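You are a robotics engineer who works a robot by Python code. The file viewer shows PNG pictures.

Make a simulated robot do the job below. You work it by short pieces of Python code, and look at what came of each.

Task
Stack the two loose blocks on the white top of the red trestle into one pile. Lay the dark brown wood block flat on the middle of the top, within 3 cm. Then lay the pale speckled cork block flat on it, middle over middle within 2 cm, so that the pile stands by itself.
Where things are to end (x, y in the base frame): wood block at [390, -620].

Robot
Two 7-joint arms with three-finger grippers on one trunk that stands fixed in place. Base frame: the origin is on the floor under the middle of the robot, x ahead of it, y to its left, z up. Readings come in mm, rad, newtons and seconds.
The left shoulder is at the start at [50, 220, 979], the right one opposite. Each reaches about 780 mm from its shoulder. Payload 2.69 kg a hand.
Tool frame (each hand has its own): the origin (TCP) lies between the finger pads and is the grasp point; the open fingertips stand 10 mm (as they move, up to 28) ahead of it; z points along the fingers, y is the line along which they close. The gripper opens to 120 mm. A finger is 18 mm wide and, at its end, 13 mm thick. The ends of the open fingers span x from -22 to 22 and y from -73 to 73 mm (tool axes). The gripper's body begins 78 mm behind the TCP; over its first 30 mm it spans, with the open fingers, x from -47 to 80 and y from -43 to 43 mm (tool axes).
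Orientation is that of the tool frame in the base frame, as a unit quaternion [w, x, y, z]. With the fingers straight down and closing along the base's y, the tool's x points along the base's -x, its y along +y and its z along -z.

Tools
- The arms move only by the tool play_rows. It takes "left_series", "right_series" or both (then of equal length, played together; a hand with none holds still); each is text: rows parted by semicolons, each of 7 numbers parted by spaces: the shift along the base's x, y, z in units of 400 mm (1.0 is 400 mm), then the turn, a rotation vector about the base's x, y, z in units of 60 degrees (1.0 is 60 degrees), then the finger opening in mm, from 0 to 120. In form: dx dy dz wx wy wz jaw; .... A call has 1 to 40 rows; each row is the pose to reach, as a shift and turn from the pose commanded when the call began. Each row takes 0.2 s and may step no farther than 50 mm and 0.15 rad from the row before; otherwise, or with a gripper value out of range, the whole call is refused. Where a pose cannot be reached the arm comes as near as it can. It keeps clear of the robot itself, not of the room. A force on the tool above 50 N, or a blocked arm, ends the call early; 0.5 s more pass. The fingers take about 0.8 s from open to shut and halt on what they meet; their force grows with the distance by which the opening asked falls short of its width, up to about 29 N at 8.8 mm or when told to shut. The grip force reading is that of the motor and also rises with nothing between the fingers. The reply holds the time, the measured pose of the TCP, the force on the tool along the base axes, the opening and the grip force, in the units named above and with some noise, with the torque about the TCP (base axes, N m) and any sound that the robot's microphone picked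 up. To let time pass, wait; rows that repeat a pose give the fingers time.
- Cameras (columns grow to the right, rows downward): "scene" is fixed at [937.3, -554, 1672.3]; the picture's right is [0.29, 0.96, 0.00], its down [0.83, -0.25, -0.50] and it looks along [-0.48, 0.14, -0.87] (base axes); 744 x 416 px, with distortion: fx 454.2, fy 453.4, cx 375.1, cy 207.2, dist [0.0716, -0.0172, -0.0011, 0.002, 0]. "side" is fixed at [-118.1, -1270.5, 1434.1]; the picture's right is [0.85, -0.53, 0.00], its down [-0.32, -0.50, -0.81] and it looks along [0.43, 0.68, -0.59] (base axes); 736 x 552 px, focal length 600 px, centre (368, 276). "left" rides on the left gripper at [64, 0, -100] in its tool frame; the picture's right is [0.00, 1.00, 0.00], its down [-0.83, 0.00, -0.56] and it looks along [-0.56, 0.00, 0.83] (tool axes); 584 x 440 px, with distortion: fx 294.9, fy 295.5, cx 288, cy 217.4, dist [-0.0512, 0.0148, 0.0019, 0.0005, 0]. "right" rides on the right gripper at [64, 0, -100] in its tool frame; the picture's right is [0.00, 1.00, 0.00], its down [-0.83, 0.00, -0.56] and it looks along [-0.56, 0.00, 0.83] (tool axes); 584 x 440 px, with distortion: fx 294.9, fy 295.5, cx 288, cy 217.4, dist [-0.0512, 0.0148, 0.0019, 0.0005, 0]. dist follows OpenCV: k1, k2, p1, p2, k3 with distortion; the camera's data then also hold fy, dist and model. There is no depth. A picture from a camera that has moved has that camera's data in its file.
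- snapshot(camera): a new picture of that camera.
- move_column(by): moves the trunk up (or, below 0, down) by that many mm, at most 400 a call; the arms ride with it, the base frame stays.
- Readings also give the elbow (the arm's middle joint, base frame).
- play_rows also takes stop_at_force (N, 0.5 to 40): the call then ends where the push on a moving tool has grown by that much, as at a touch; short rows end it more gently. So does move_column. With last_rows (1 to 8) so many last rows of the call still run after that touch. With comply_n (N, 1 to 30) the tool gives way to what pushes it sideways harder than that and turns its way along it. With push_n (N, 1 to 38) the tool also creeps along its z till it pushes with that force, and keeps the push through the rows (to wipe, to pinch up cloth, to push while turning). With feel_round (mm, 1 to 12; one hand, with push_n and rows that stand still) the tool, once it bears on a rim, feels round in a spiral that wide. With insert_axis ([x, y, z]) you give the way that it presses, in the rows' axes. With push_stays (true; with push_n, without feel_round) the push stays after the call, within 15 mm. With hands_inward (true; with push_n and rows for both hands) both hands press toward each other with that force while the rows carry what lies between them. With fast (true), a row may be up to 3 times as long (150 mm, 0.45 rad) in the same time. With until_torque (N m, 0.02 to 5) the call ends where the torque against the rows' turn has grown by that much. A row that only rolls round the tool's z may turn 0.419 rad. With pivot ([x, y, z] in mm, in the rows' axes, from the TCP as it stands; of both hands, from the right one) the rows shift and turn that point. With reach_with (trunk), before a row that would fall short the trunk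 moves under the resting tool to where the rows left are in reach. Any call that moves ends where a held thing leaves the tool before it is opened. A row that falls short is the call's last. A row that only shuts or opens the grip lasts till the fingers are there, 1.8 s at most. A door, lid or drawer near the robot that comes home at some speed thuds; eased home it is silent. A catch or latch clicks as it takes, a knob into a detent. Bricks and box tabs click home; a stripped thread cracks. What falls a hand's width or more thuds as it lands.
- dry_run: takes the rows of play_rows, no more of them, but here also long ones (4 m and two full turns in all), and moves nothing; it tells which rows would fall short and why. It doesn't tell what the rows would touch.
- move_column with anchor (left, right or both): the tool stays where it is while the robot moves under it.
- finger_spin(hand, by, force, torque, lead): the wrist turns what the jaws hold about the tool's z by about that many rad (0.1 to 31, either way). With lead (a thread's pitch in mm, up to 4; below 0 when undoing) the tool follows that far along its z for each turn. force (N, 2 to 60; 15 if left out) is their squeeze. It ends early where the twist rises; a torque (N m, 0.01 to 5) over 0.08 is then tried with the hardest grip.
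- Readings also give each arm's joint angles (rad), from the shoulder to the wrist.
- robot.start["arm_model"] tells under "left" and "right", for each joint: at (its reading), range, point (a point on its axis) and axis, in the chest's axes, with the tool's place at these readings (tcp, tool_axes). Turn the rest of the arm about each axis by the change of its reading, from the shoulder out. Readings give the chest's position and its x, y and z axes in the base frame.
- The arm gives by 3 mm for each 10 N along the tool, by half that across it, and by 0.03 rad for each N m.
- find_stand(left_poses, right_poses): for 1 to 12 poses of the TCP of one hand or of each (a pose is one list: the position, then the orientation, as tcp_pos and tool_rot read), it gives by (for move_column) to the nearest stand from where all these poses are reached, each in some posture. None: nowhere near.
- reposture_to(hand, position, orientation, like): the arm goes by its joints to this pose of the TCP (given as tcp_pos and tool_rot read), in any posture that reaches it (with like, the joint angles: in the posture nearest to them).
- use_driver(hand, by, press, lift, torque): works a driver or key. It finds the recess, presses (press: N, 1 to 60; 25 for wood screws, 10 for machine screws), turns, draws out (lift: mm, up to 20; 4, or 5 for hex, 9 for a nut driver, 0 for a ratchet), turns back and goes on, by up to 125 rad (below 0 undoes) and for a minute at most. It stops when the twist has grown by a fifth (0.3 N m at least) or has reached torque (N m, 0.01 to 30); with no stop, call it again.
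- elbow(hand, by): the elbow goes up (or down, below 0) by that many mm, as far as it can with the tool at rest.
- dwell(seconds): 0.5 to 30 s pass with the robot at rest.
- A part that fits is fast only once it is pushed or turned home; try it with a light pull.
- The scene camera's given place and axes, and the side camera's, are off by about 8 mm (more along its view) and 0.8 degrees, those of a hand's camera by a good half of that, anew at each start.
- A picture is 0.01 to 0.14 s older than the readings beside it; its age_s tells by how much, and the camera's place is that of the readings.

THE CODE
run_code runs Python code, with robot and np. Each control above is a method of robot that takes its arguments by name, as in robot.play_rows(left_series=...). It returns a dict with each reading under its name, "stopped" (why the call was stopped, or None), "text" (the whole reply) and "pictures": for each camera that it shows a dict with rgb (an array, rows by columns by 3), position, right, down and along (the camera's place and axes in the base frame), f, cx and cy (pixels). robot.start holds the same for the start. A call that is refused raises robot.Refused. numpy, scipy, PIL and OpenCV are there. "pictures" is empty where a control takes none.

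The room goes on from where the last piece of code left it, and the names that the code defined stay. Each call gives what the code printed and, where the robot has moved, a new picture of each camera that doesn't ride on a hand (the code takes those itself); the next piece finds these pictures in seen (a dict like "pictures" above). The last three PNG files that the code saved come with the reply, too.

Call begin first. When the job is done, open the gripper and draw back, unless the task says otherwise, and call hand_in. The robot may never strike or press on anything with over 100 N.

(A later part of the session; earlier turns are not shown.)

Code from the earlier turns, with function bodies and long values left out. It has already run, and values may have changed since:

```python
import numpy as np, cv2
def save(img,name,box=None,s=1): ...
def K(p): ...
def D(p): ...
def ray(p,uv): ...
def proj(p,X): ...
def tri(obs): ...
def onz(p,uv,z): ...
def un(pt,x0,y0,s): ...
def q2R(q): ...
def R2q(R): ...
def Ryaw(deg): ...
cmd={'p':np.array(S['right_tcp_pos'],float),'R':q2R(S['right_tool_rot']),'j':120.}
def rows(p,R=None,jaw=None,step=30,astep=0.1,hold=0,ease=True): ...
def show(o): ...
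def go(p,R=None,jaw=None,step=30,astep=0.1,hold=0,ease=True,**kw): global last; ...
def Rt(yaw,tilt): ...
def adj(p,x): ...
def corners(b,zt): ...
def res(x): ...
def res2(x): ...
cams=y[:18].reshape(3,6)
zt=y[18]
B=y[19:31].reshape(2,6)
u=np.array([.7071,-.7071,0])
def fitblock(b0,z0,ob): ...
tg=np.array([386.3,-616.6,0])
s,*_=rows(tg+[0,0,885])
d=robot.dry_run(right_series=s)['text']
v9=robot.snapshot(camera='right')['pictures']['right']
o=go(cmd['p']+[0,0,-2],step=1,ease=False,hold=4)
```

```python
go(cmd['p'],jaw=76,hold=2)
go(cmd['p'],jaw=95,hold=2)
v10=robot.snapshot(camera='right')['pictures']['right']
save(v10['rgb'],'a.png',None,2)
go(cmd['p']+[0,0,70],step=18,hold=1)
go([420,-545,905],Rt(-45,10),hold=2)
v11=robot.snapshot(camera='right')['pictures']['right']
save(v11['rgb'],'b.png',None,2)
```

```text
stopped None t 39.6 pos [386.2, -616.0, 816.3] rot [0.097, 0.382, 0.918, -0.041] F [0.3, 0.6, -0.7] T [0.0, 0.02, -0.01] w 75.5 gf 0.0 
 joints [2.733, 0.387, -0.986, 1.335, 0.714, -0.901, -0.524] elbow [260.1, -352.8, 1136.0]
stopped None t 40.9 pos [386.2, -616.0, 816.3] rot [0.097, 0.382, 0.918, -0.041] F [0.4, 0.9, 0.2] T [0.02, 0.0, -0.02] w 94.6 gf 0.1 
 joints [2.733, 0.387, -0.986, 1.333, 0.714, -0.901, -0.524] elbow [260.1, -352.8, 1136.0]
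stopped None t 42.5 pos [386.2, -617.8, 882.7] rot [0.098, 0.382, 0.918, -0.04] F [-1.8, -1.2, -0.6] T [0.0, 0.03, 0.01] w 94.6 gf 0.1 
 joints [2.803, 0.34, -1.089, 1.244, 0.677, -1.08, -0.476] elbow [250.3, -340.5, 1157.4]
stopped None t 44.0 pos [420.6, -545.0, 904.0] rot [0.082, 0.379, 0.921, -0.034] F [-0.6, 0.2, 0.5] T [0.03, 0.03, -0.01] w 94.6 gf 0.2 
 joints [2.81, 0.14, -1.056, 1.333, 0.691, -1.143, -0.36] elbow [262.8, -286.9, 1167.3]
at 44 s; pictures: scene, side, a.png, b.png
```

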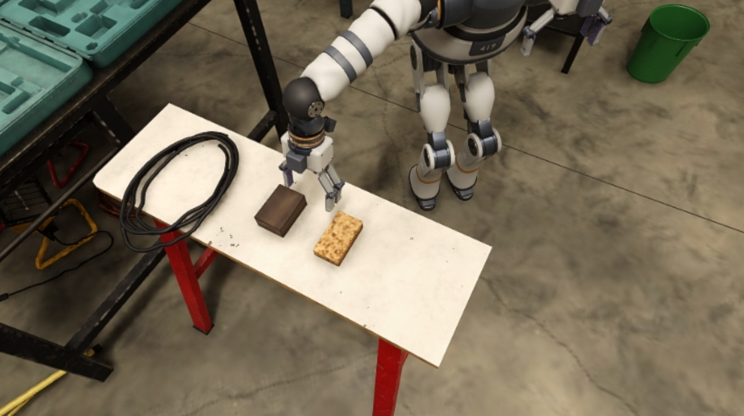

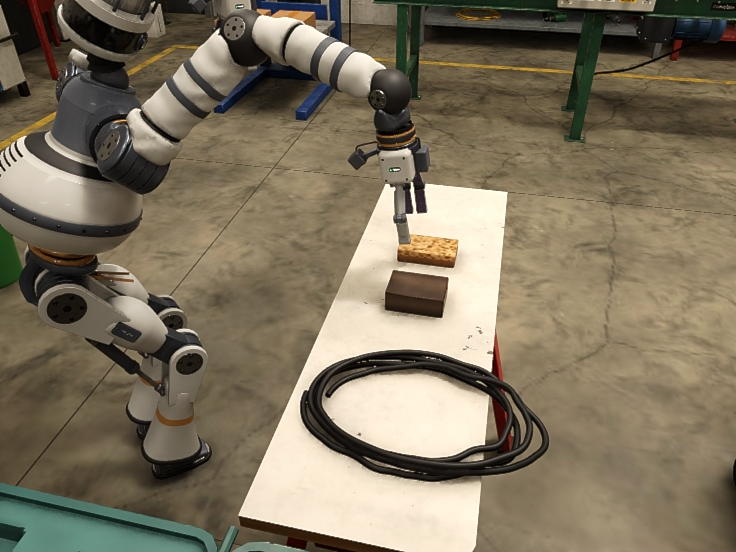

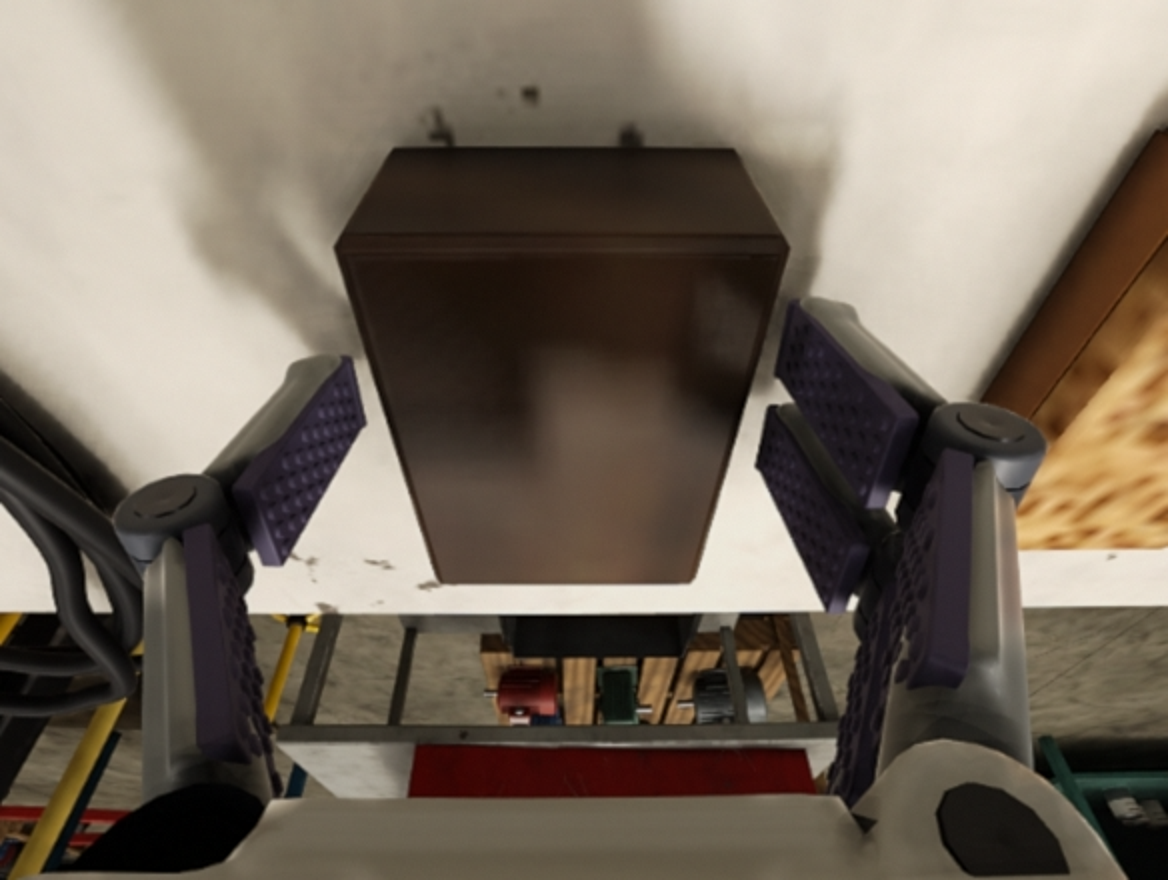

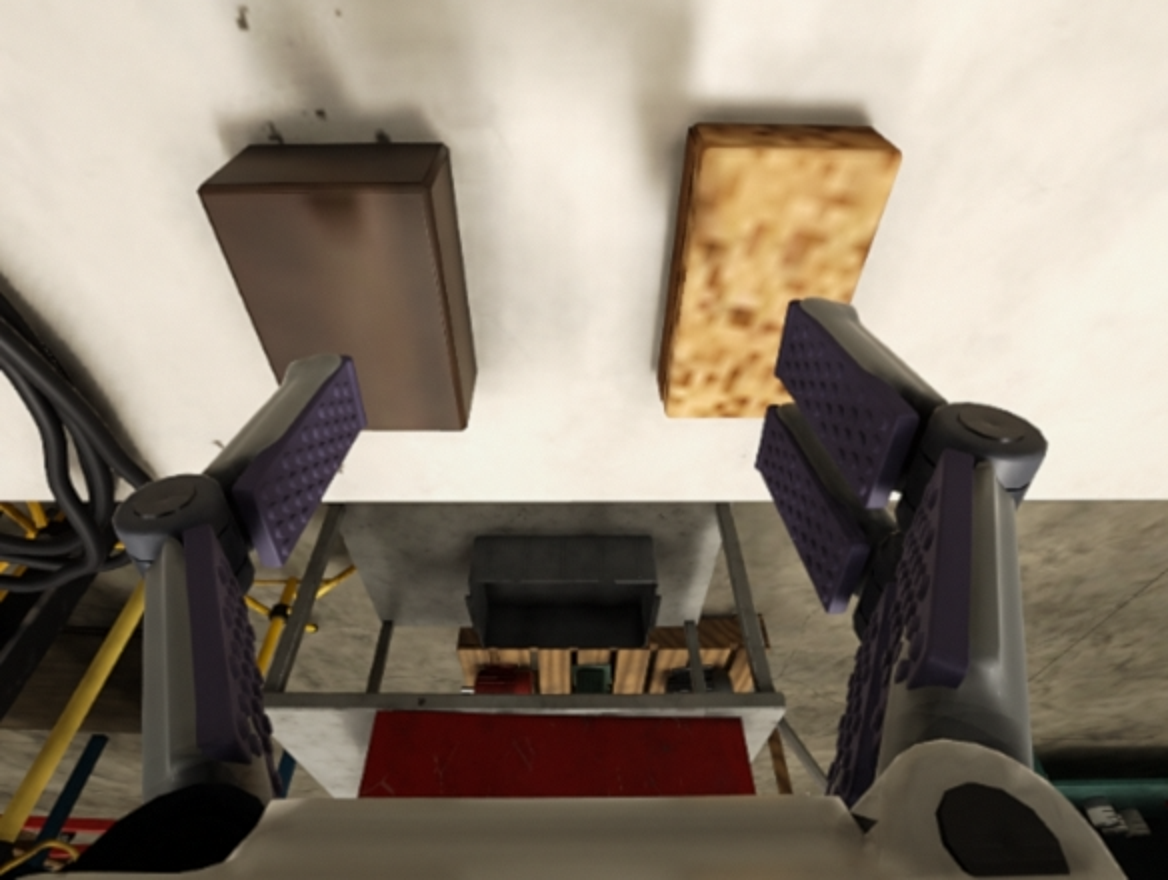

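```python
a11=adj(v11,cams[2])
wb=fitblock(B[0],zt+1,[(a11,i,un(uv,0,0,2)) for i,uv in ((0,(198,190)),(1,(430,186)),(2,(466,429)),(4,(249,145)),(5,(447,143)),(6,(477,374)))])
cb=fitblock(B[1],zt+1,[(a11,i,un(uv,0,0,2)) for i,uv in ((0,(700,149)),(1,(902,152)),(3,(667,417)),(4,(692,124)),(5,(870,126)),(7,(658,378)))])
g=np.r_[cb[:2],0]-3*u;g[2]=814.5
Rg=Rt(-45,10)
s,*_=rows(g,Rg);print(robot.dry_run(right_series=s)['text'])
go(g+[0,0,60],Rg,hold=1)
go(g+[0,0,25],step=15,hold=1,stop_at_force=6)
v12=robot.snapshot(camera='right')['pictures']['right']
save(v12['rgb'],'a.png',None,2)
```

```text
fit [ 389.5 -618.7  -45.2] max px 1.0
fit [ 492.1 -514.6  -44.4] max px 1.8
every row is in reach
stopped None t 45.5 pos [489.5, -512.4, 871.9] rot [0.082, 0.381, 0.92, -0.035] F [-0.1, -0.4, -0.5] T [0.02, -0.01, -0.02] w 94.6 gf 0.1 
 joints [2.651, 0.122, -0.962, 1.143, 0.726, -1.162, -0.178] elbow [290.2, -278.7, 1131.5]
stopped None t 47.3 pos [489.5, -512.2, 837.1] rot [0.082, 0.381, 0.92, -0.034] F [-0.1, -0.7, 0.2] T [0.02, -0.03, 0.01] w 94.6 gf 0.1 
 joints [2.595, 0.122, -0.941, 1.19, 0.778, -1.082, -0.213] elbow [300.5, -278.6, 1117.0]
at 47 s; pictures: scene, side, a.png
```

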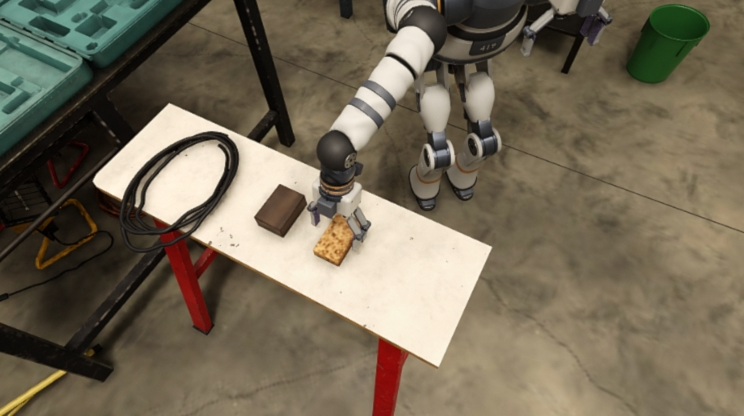

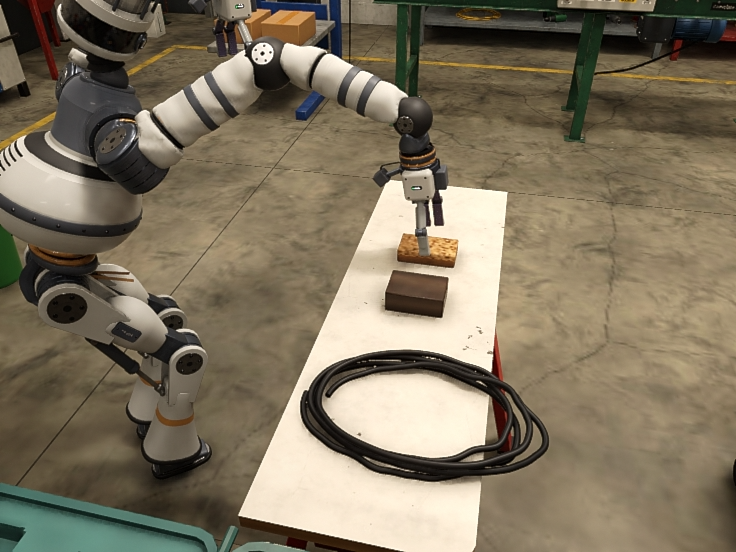

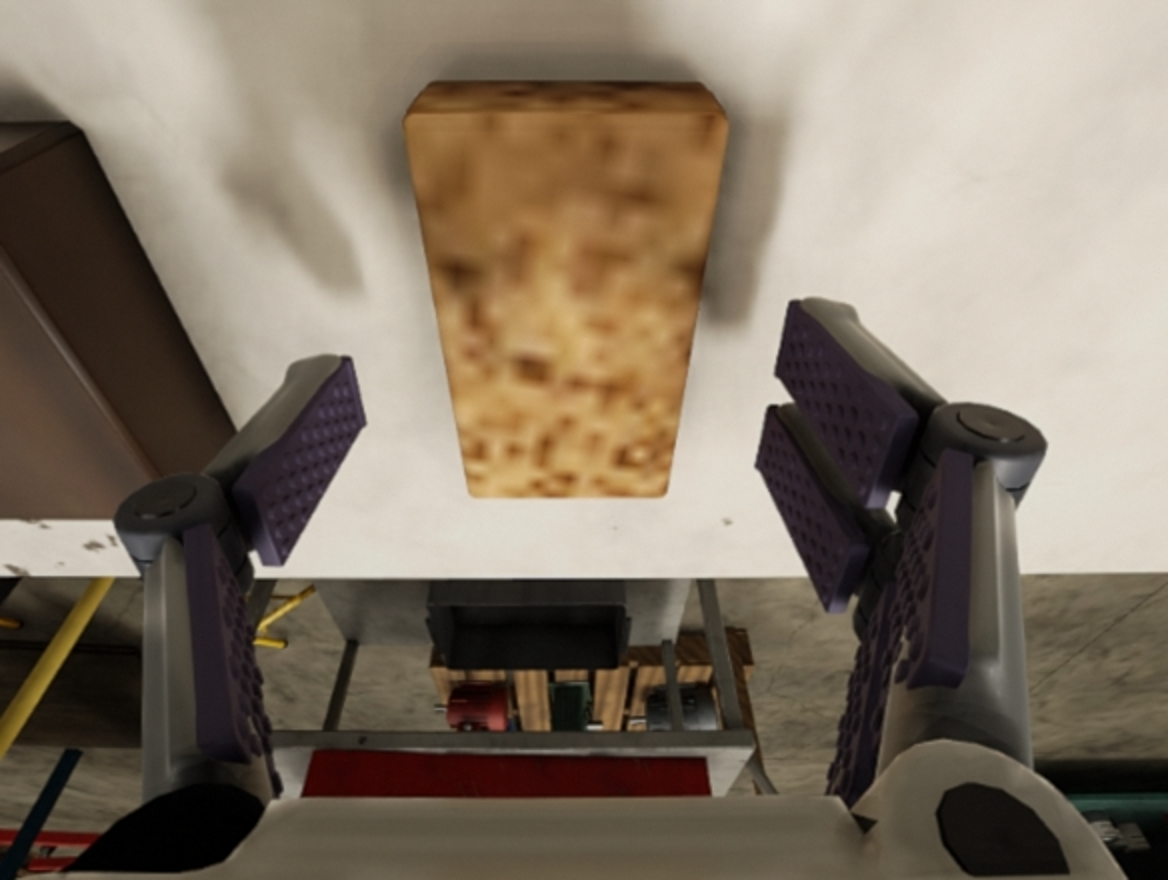

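```python
cb=fitblock(B[1],zt+1,[(adj(v12,cams[2]),i,un(uv,0,0,2)) for i,uv in ((0,(403,117)),(1,(729,117)),(2,(666,497)),(3,(470,497)),(4,(430,82)),(5,(700,82)))])
go(cmd['p']+[0,0,-21.5],step=6,hold=2,stop_at_force=5)
o=go(cmd['p'],jaw=72,hold=4);print(o['right_mean force'])
v13=robot.snapshot(camera='right')['pictures']['right']
save(v13['rgb'],'a.png',None,2)
save(robot.snapshot(camera='side')['pictures']['side']['rgb'],'b.png',(350,190,510,330),6)
```

```text
fit [ 492.4 -513.9  -45. ] max px 4.7
stopped None t 49.1 pos [488.5, -512.3, 816.7] rot [0.082, 0.381, 0.92, -0.034] F [-0.8, 0.6, -0.8] T [0.02, -0.02, 0.0] w 94.6 gf 0.1 
 joints [2.567, 0.129, -0.913, 1.213, 0.792, -1.031, -0.225] elbow [304.6, -278.3, 1108.8]
stopped None t 50.7 pos [488.5, -512.3, 816.7] rot [0.082, 0.381, 0.92, -0.034] F [0.0, 0.4, 0.3] T [0.05, 0.01, 0.03] w 71.6 gf 0.1 
 joints [2.567, 0.129, -0.913, 1.213, 0.792, -1.031, -0.225] elbow [304.6, -278.3, 1108.8]
[0.12, 0.02, -0.28]
at 51 s; pictures: scene, side, a.png, b.png
```

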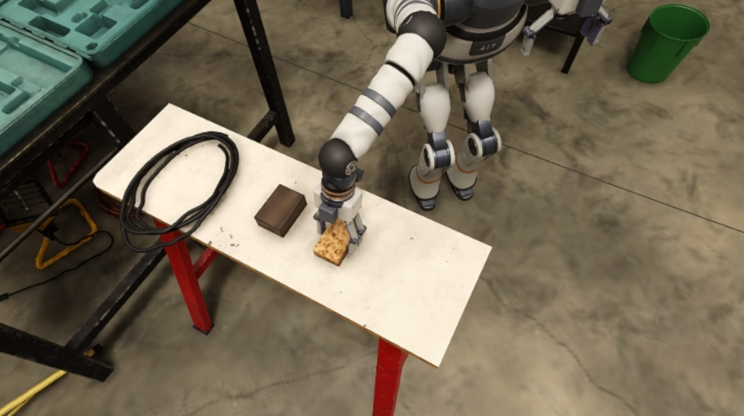

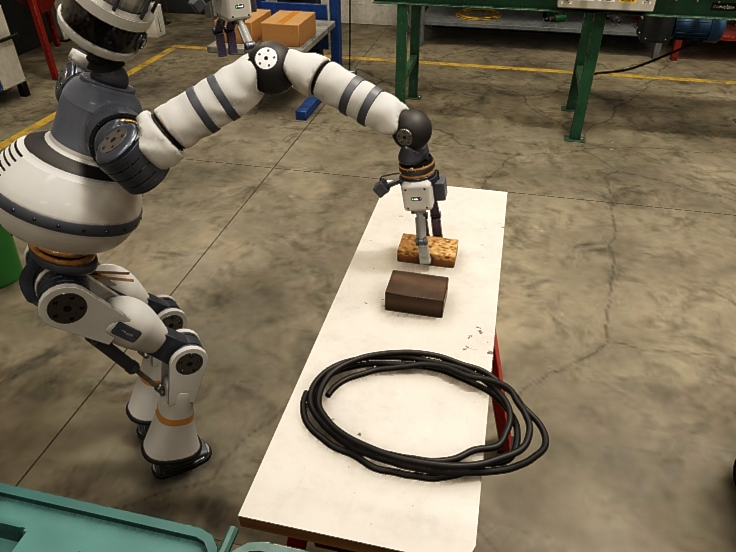

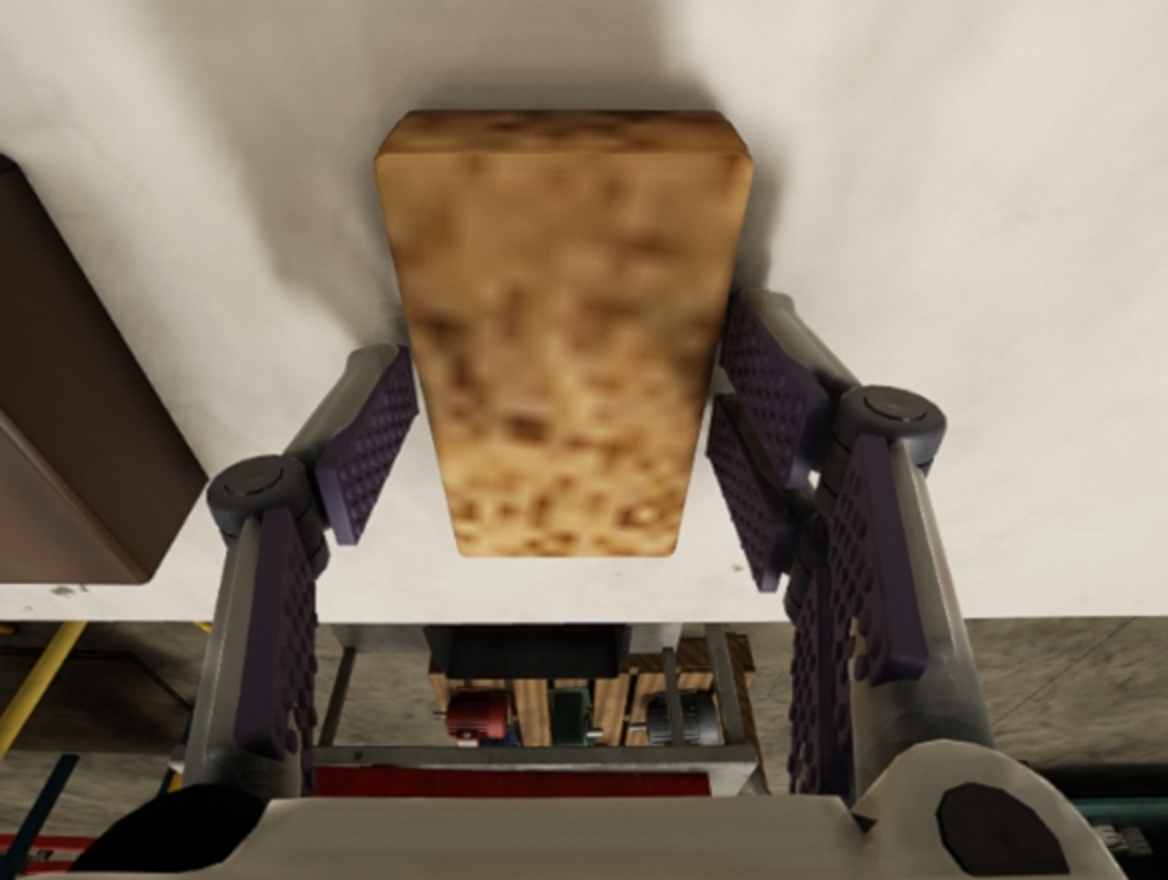

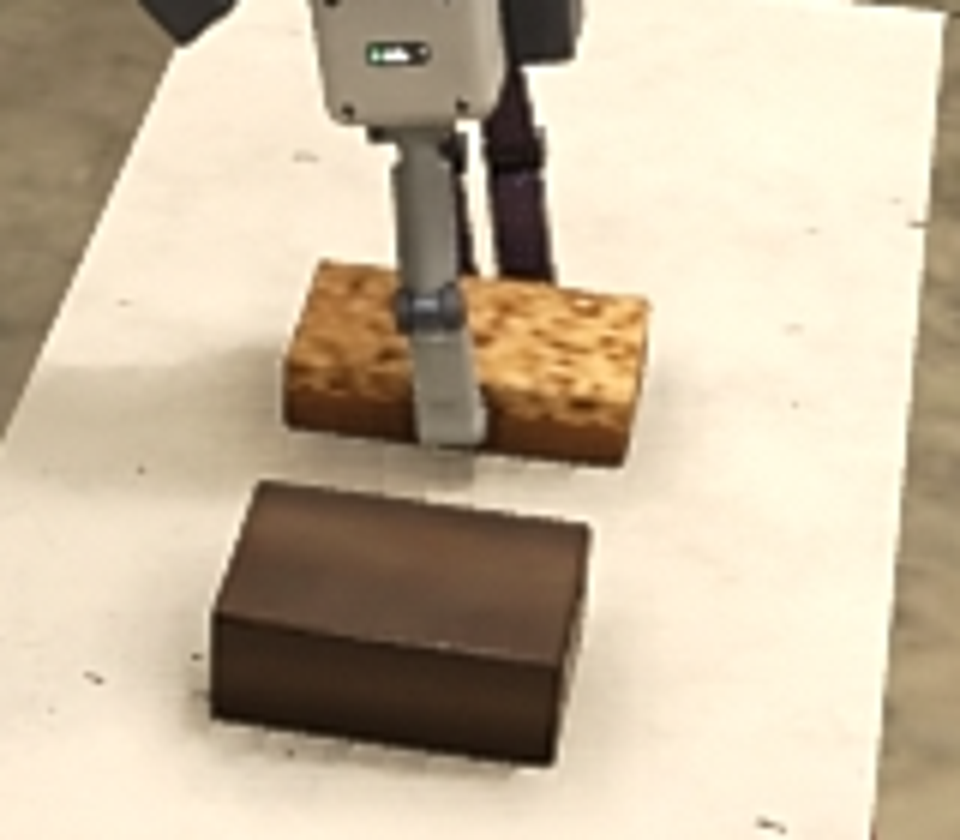

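```python
go(cmd['p']+[0,0,-2],step=1,ease=False,hold=2,stop_at_force=4)
o=go(cmd['p'],jaw=56,hold=4);print(o['right_mean force'])
pg=np.array(o['right_tcp_pos'])
if 57<o['right_grip_width']<68 and o['right_gripper_force']>8:
    go(cmd['p']+[0,0,25],step=8,hold=3)
    print(last['right_mean force'])
v14=robot.snapshot(camera='right')['pictures']['right']
save(v14['rgb'],'a.png',None,2)
save(robot.snapshot(camera='side')['pictures']['side']['rgb'],'b.png',(350,190,510,330),6)
```

```text
stopped None t 51.7 pos [489.8, -513.5, 815.1] rot [0.082, 0.381, 0.92, -0.034] F [0.2, 0.2, -0.3] T [0.01, 0.0, 0.02] w 71.6 gf 0.0 
 joints [2.564, 0.131, -0.911, 1.21, 0.792, -1.03, -0.225] elbow [302.7, -280.5, 1110.6]
stopped None t 53.3 pos [489.8, -513.5, 815.3] rot [0.082, 0.381, 0.92, -0.034] F [0.4, -0.1, 0.6] T [0.01, -0.04, -0.02] w 61.9 gf 16.9 
 joints [2.566, 0.131, -0.911, 1.211, 0.792, -1.028, -0.225] elbow [302.7, -280.5, 1110.6]
[-0.01, 0.04, 0.36]
stopped None t 55.0 pos [491.0, -511.7, 840.6] rot [0.082, 0.381, 0.92, -0.034] F [-0.1, -0.1, -0.6] T [-0.03, 0.03, -0.01] w 61.9 gf 16.2 
 joints [2.604, 0.126, -0.934, 1.187, 0.763, -1.086, -0.204] elbow [299.1, -278.9, 1119.4]
[-0.36, 0.0, -0.27]
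at 55 s; pictures: scene, side, a.png, b.png
```

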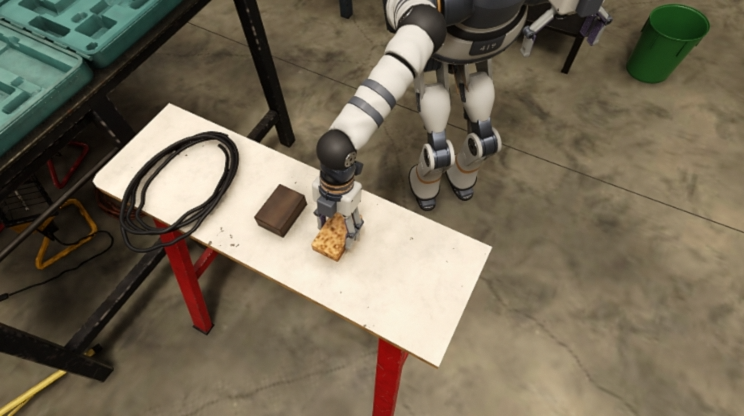

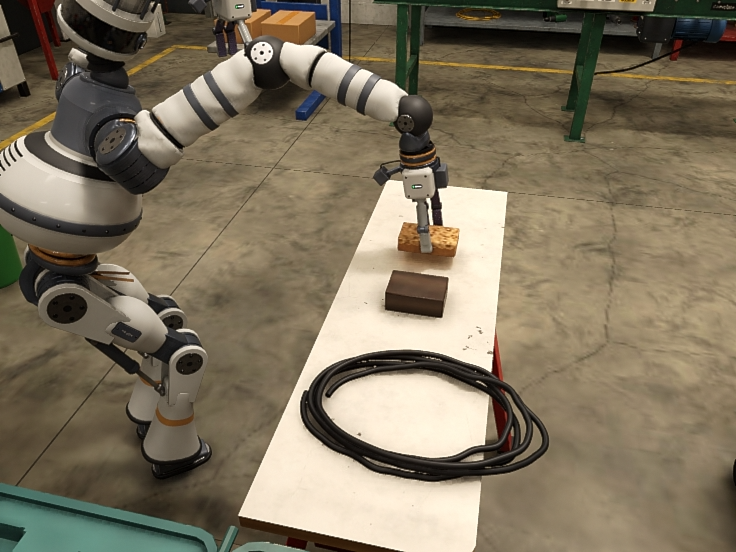

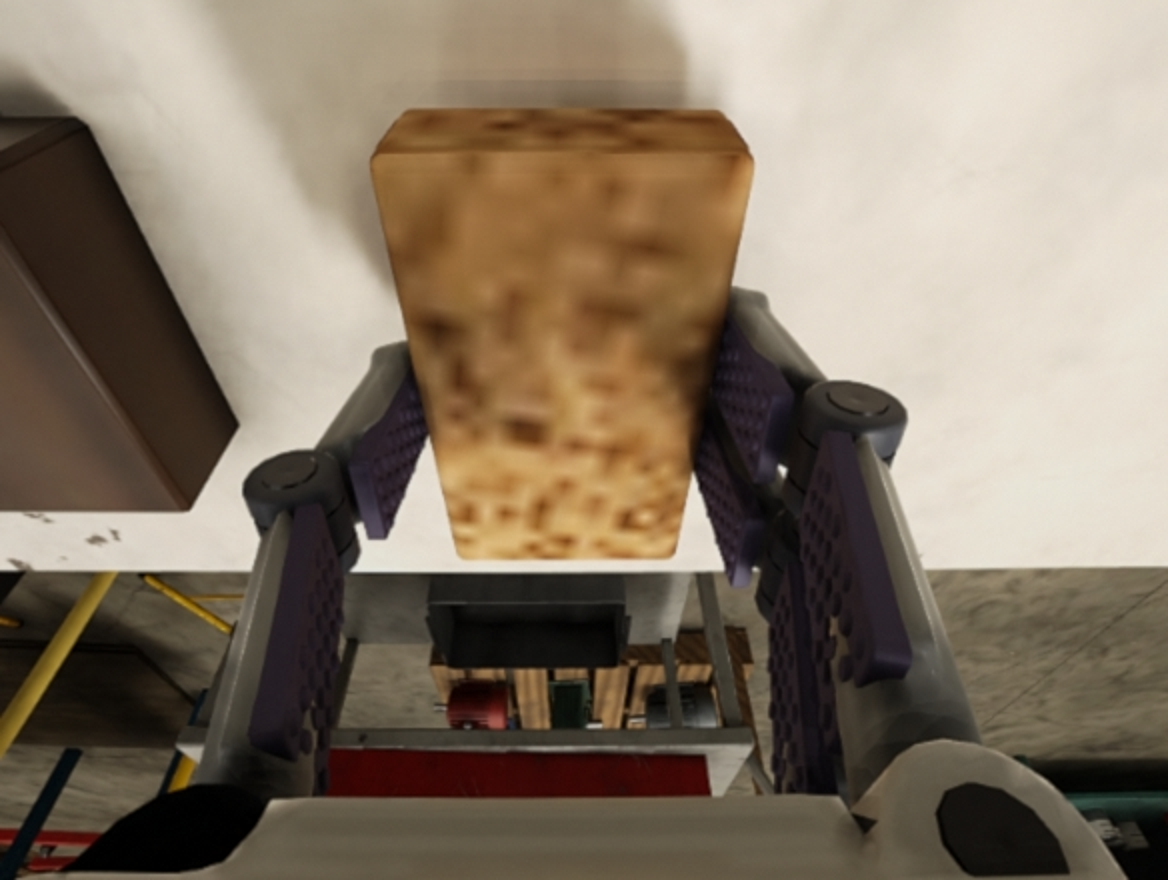

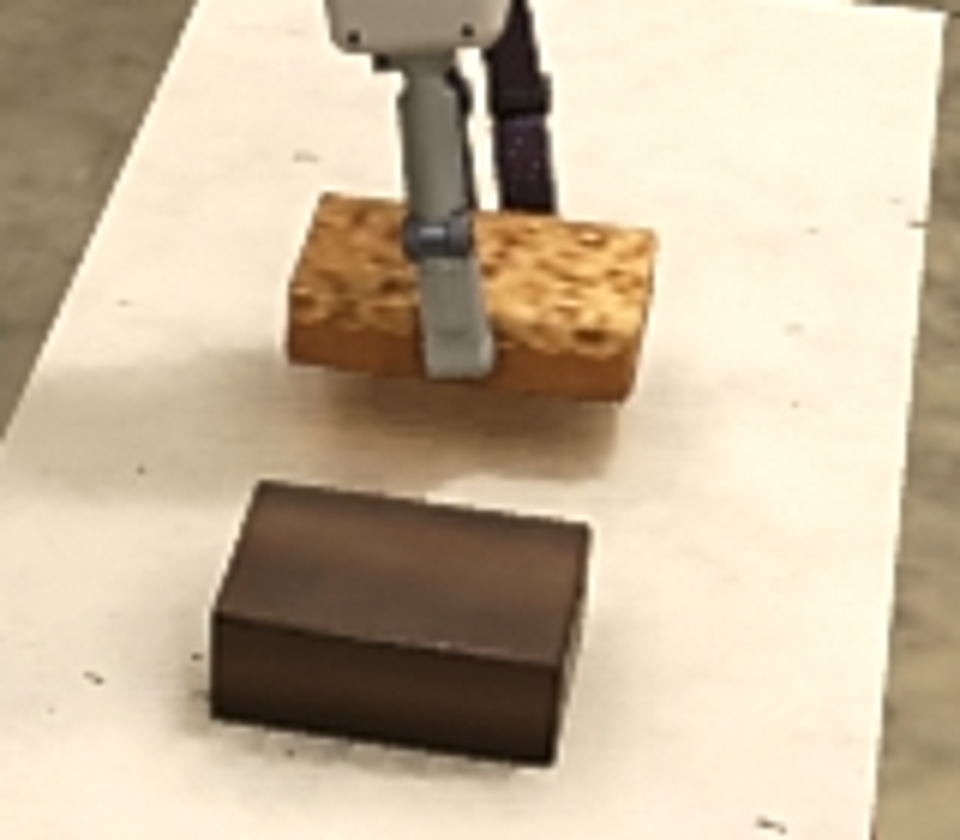

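```python
tg=np.array([387.0,-616.7,0])
go(cmd['p']+[0,0,45],step=15,hold=1)
cmd['p']=np.array(last['right_tcp_pos'],float)
s,*_=rows(tg+[0,0,886]);d=robot.dry_run(right_series=s)['text'];print(d)
if 'every row' in d:
    go(tg+[0,0,886],step=22,hold=1)
    go(tg+[0,0,870],step=8,hold=2,stop_at_force=4)
v15=robot.snapshot(camera='right')['pictures']['right']
save(v15['rgb'],'a.png',None,2)
save(robot.snapshot(camera='side')['pictures']['side']['rgb'],'b.png',(350,200,510,340),6)
save(robot.snapshot(camera='scene')['pictures']['scene']['rgb'],'c.png',(220,140,340,260),7)
```

```text
stopped None t 56.5 pos [490.7, -513.2, 885.8] rot [0.082, 0.381, 0.92, -0.034] F [-0.1, 0.9, -0.4] T [0.02, -0.02, 0.02] w 61.9 gf 16.6 
 joints [2.663, 0.124, -0.969, 1.122, 0.714, -1.19, -0.166] elbow [289.7, -282.3, 1135.0]
every row is in reach
stopped None t 59.0 pos [386.9, -615.8, 883.9] rot [0.082, 0.381, 0.92, -0.034] F [1.0, 0.0, 0.4] T [-0.01, 0.04, -0.08] w 61.9 gf 15.9 
 joints [2.786, 0.356, -1.096, 1.189, 0.667, -1.145, -0.459] elbow [251.4, -345.2, 1150.0]
stopped None t 60.4 pos [386.1, -616.5, 868.6] rot [0.082, 0.381, 0.92, -0.034] F [0.0, -0.6, -0.4] T [0.01, 0.0, 0.0] w 61.9 gf 16.9 
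 joints [2.77, 0.363, -1.075, 1.215, 0.675, -1.103, -0.469] elbow [253.0, -349.7, 1147.4]
at 60 s; pictures: scene, side, a.png, b.png, c.png
```

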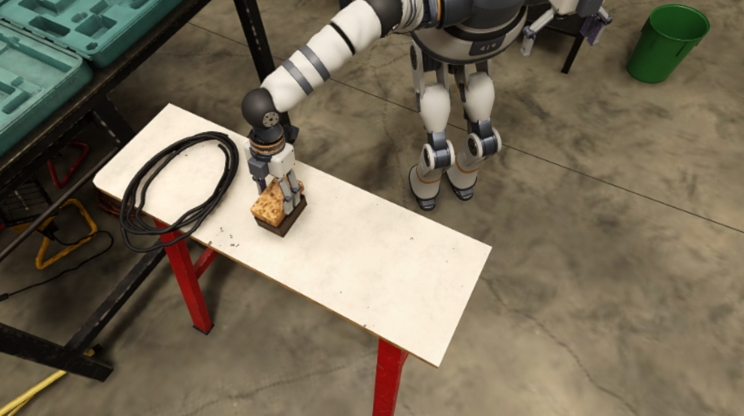

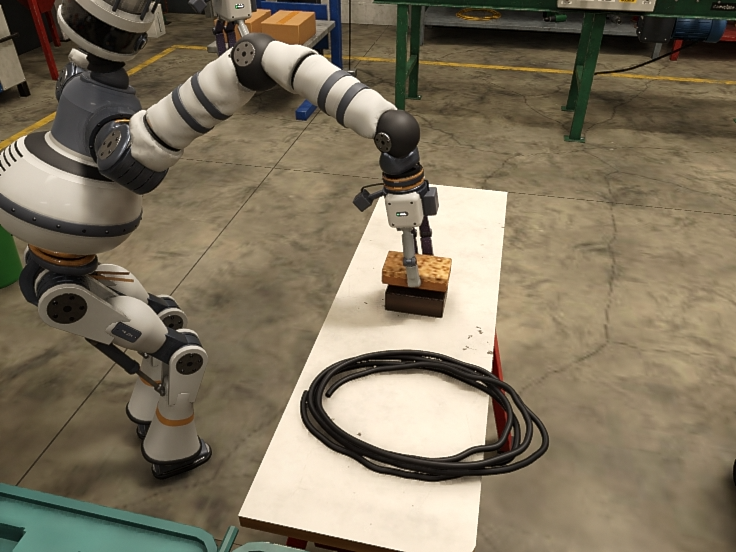

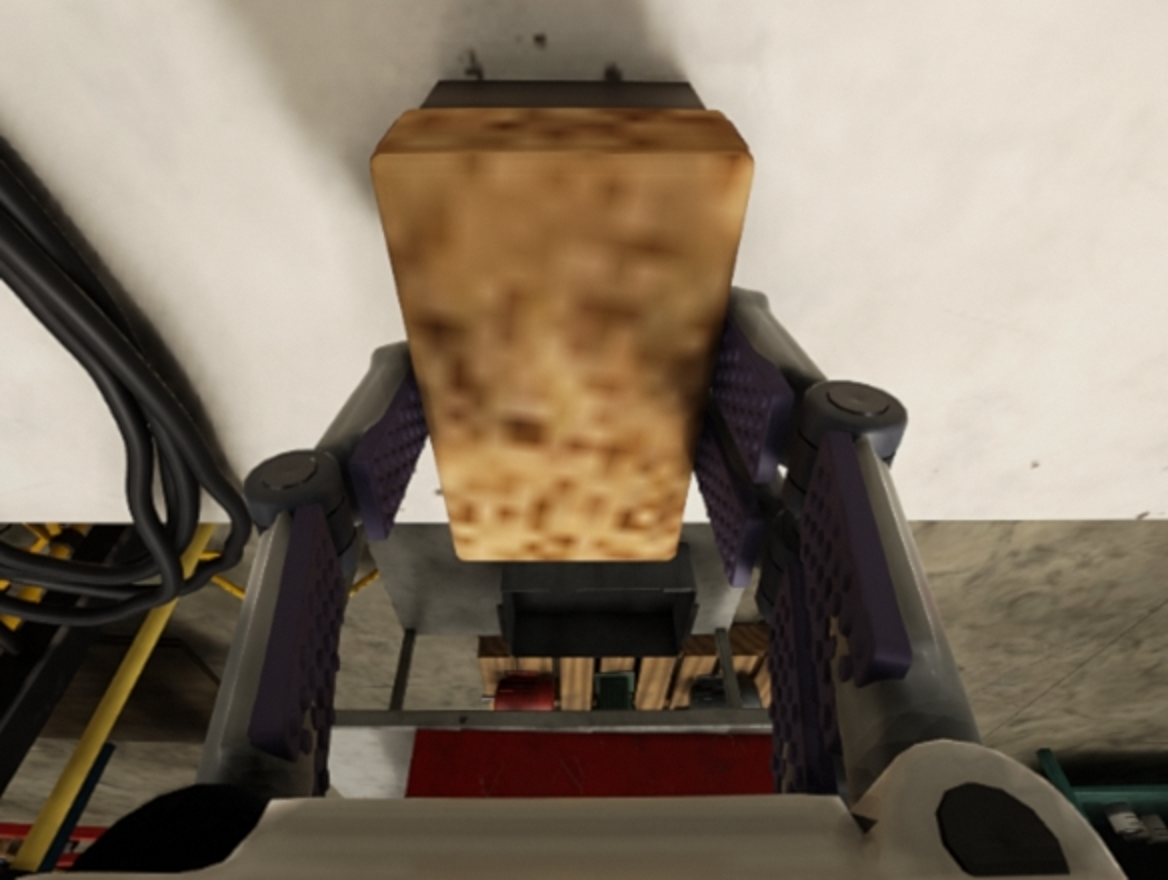

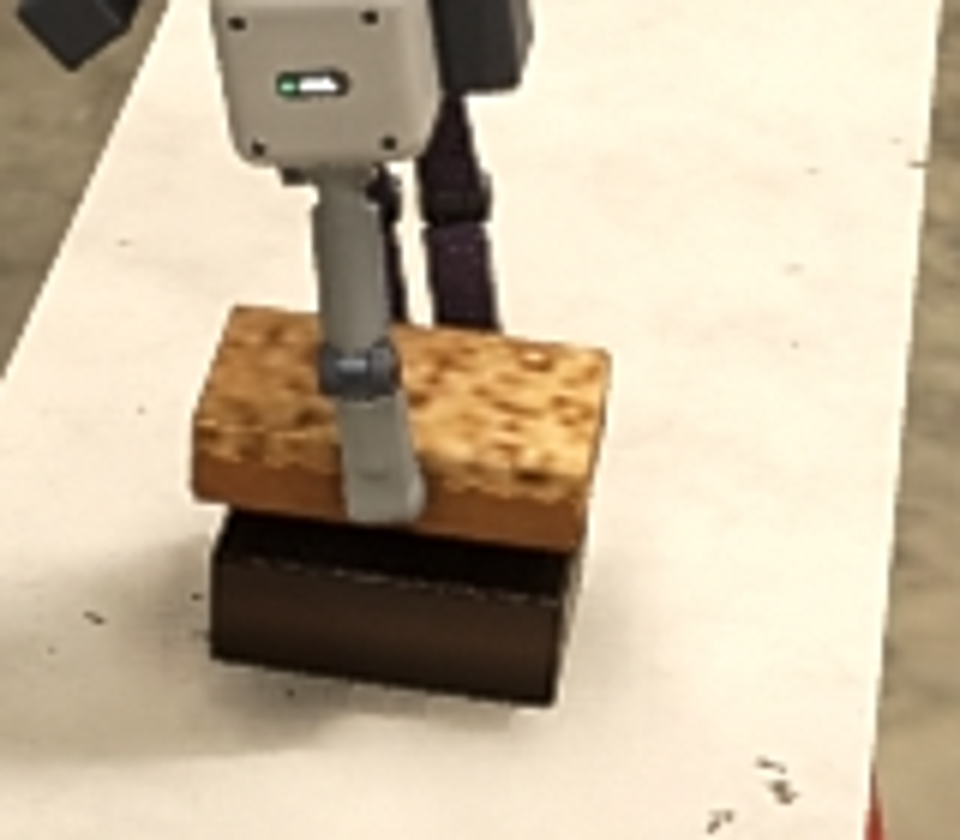

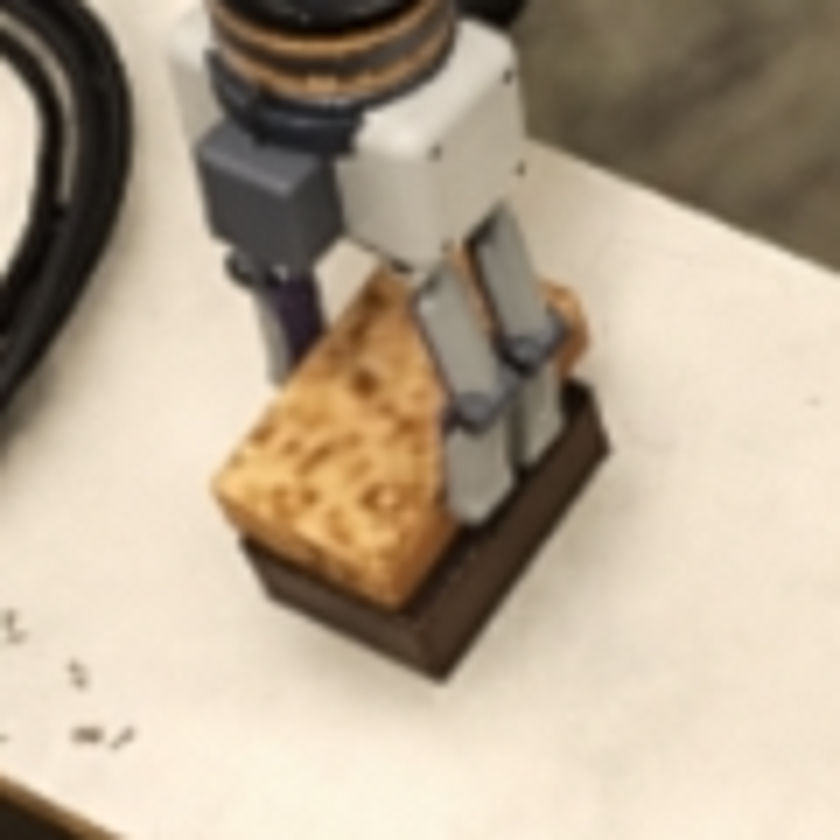

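```python
go(tg+[0.5,0,861],step=3,ease=False,stop_at_force=3.5)
o=go(tg+[0.5,0,849],step=0.8,ease=False,stop_at_force=3.5)
o=robot.dwell(seconds=0.6);show(o);print(o['right_mean force'])
save(robot.snapshot(camera='side')['pictures']['side']['rgb'],'b.png',(350,200,510,340),6)
```

```text
stopped None t 61.5 pos [386.4, -616.6, 858.5] rot [0.082, 0.381, 0.92, -0.034] F [0.7, 1.1, -1.2] T [-0.02, 0.01, -0.01] w 61.9 gf 16.6 
 joints [2.759, 0.37, -1.063, 1.225, 0.681, -1.08, -0.475] elbow [255.1, -347.6, 1141.1]
time: 64.2
left_tcp_pos: [342.6, -13.4, 1057.1]
left_tool_rot: [0.001, 0.0, 1.0, 0.0]
left_contact_force: [0.0, 0.4, 0.2]
left_wrist_torque: [-0.01, -0.02, 0.01]
left_grip_width: 119.9
left_gripper_force: 0.1
left_joint angles: [2.969, 0.099, 1.354, 1.3, -0.642, -1.74, 1.178]
left_elbow: [228.8, 220.0, 1209.9]
right_tcp_pos: [386.4, -615.4, 855.6]
right_tool_rot: [0.082, 0.381, 0.92, -0.034]
right_contact_force: [-0.7, -0.7, 0.1]
right_wrist_torque: [-0.03, -0.05, 0.05]
right_grip_width: 61.9
right_gripper_force: 16.2
right_joint angles: [2.756, 0.37, -1.054, 1.237, 0.682, -1.065, -0.478]
right_elbow: [257.2, -347.6, 1143.5]
right joints allow a turn about the tool's z of: [3.665, -2.793]
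trunk travel left (down, up): [-348.0, 90.0]
chest position: [32.9, 0.5, 985.8]
chest axes: [[0.8987, 0.0, -0.4385], [0.0, 1.0, 0.0], [0.4385, 0.0, 0.8987]]
stopped in row 11 (right hand): the force on the tool changed by as much as was asked; the commanded pose now lies on the row's line, as far along as the tool got
stopped None t 64.8 pos [386.4, -615.5, 855.6] rot [0.082, 0.381, 0.92, -0.034] F [0.3, 0.3, -0.5] T [0.01, -0.01, -0.01] w 61.9 gf 16.5 
 joints [2.756, 0.37, -1.054, 1.237, 0.682, -1.065, -0.478] elbow [258.3, -349.6, 1139.5]
[0.05, 0.29, 0.33]
at 65 s; pictures: scene, side, b.png
```

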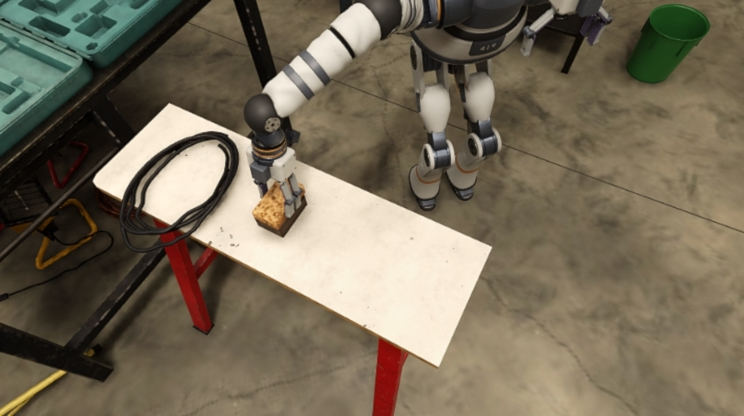

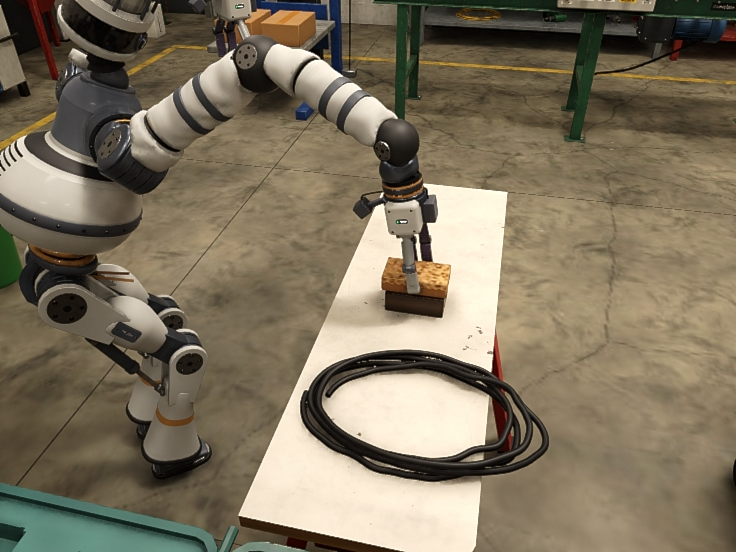

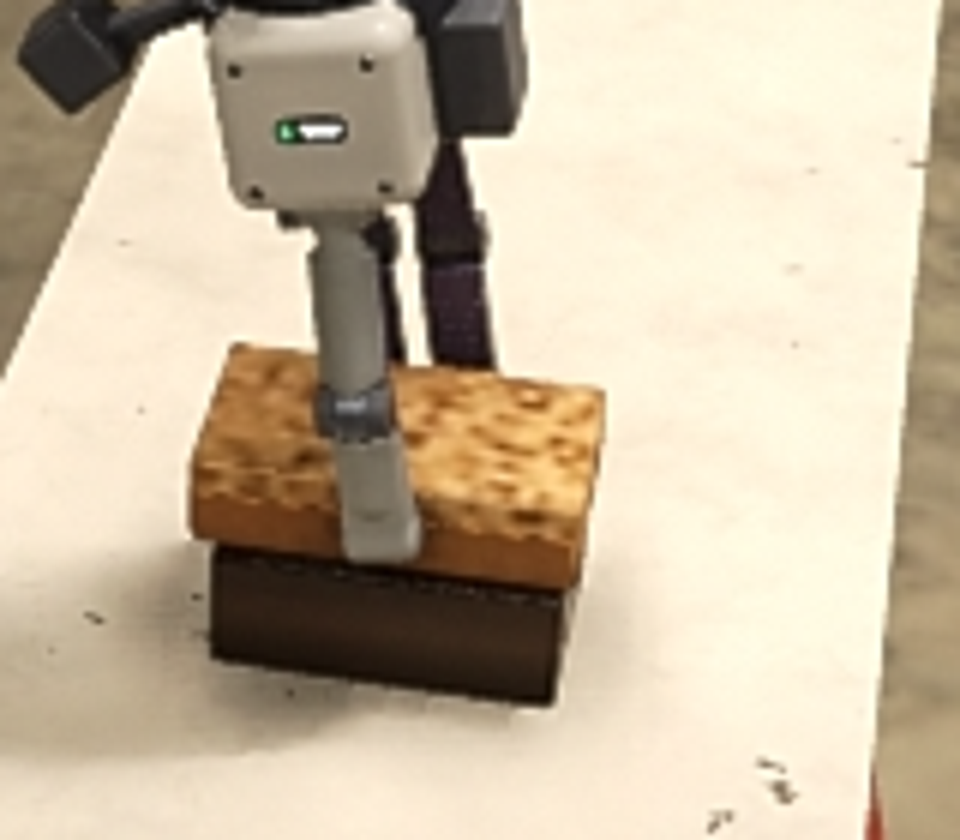

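```python
go(cmd['p'],jaw=68,hold=2)
go(cmd['p'],jaw=95,hold=2)
go(cmd['p']+[0,0,55],step=15,hold=1)
go([345,-575,950],Rt(-45,5),jaw=120,hold=2)
v16=robot.snapshot(camera='right')['pictures']['right']
save(v16['rgb'],'a.png',None,2)
go([305,-440,1050],Rt(-20,0),hold=2)
robot.dwell(seconds=2)
s17=robot.snapshot(camera='side')['pictures']['side'];c17=robot.snapshot(camera='scene')['pictures']['scene']
save(s17['rgb'],'b.png',(350,220,490,340),7)
save(c17['rgb'],'c.png',(230,160,330,250),9)
```

```text
stopped None t 66.2 pos [386.4, -615.5, 855.6] rot [0.082, 0.381, 0.92, -0.034] F [-0.3, 0.9, -0.4] T [0.01, 0.04, 0.01] w 68.1 gf 0.0 
 joints [2.756, 0.37, -1.054, 1.237, 0.682, -1.065, -0.478] elbow [256.8, -346.9, 1139.7]
stopped None t 67.3 pos [386.4, -615.5, 855.6] rot [0.082, 0.381, 0.92, -0.034] F [0.4, 0.0, -0.5] T [-0.01, -0.02, -0.02] w 95.2 gf 0.1 
 joints [2.756, 0.37, -1.054, 1.237, 0.682, -1.065, -0.48] elbow [256.8, -346.9, 1139.7]
stopped None t 69.0 pos [387.2, -616.9, 909.5] rot [0.081, 0.38, 0.921, -0.034] F [1.3, 0.4, 0.0] T [0.03, -0.02, 0.01] w 95.2 gf 0.0 
 joints [2.822, 0.358, -1.11, 1.131, 0.627, -1.21, -0.424] elbow [242.6, -348.2, 1156.9]
stopped None t 70.3 pos [345.6, -573.3, 948.8] rot [0.041, 0.382, 0.923, -0.015] F [-0.9, 0.2, -0.4] T [0.01, 0.01, -0.01] w 120.1 gf 0.1 
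 joints [2.838, 0.194, -1.314, 1.295, 0.737, -1.393, -0.555] elbow [247.8, -304.0, 1176.1]
stopped None t 72.8 pos [304.5, -441.7, 1049.3] rot [-0.001, 0.172, 0.985, 0.0] F [0.0, 0.6, -0.6] T [0.05, -0.03, 0.01] w 120.1 gf 0.1 
 joints [2.882, -0.201, -1.574, 1.506, 0.73, -1.775, -1.056] elbow [243.3, -191.3, 1193.2]
at 75 s; pictures: scene, side, a.png, b.png, c.png
```

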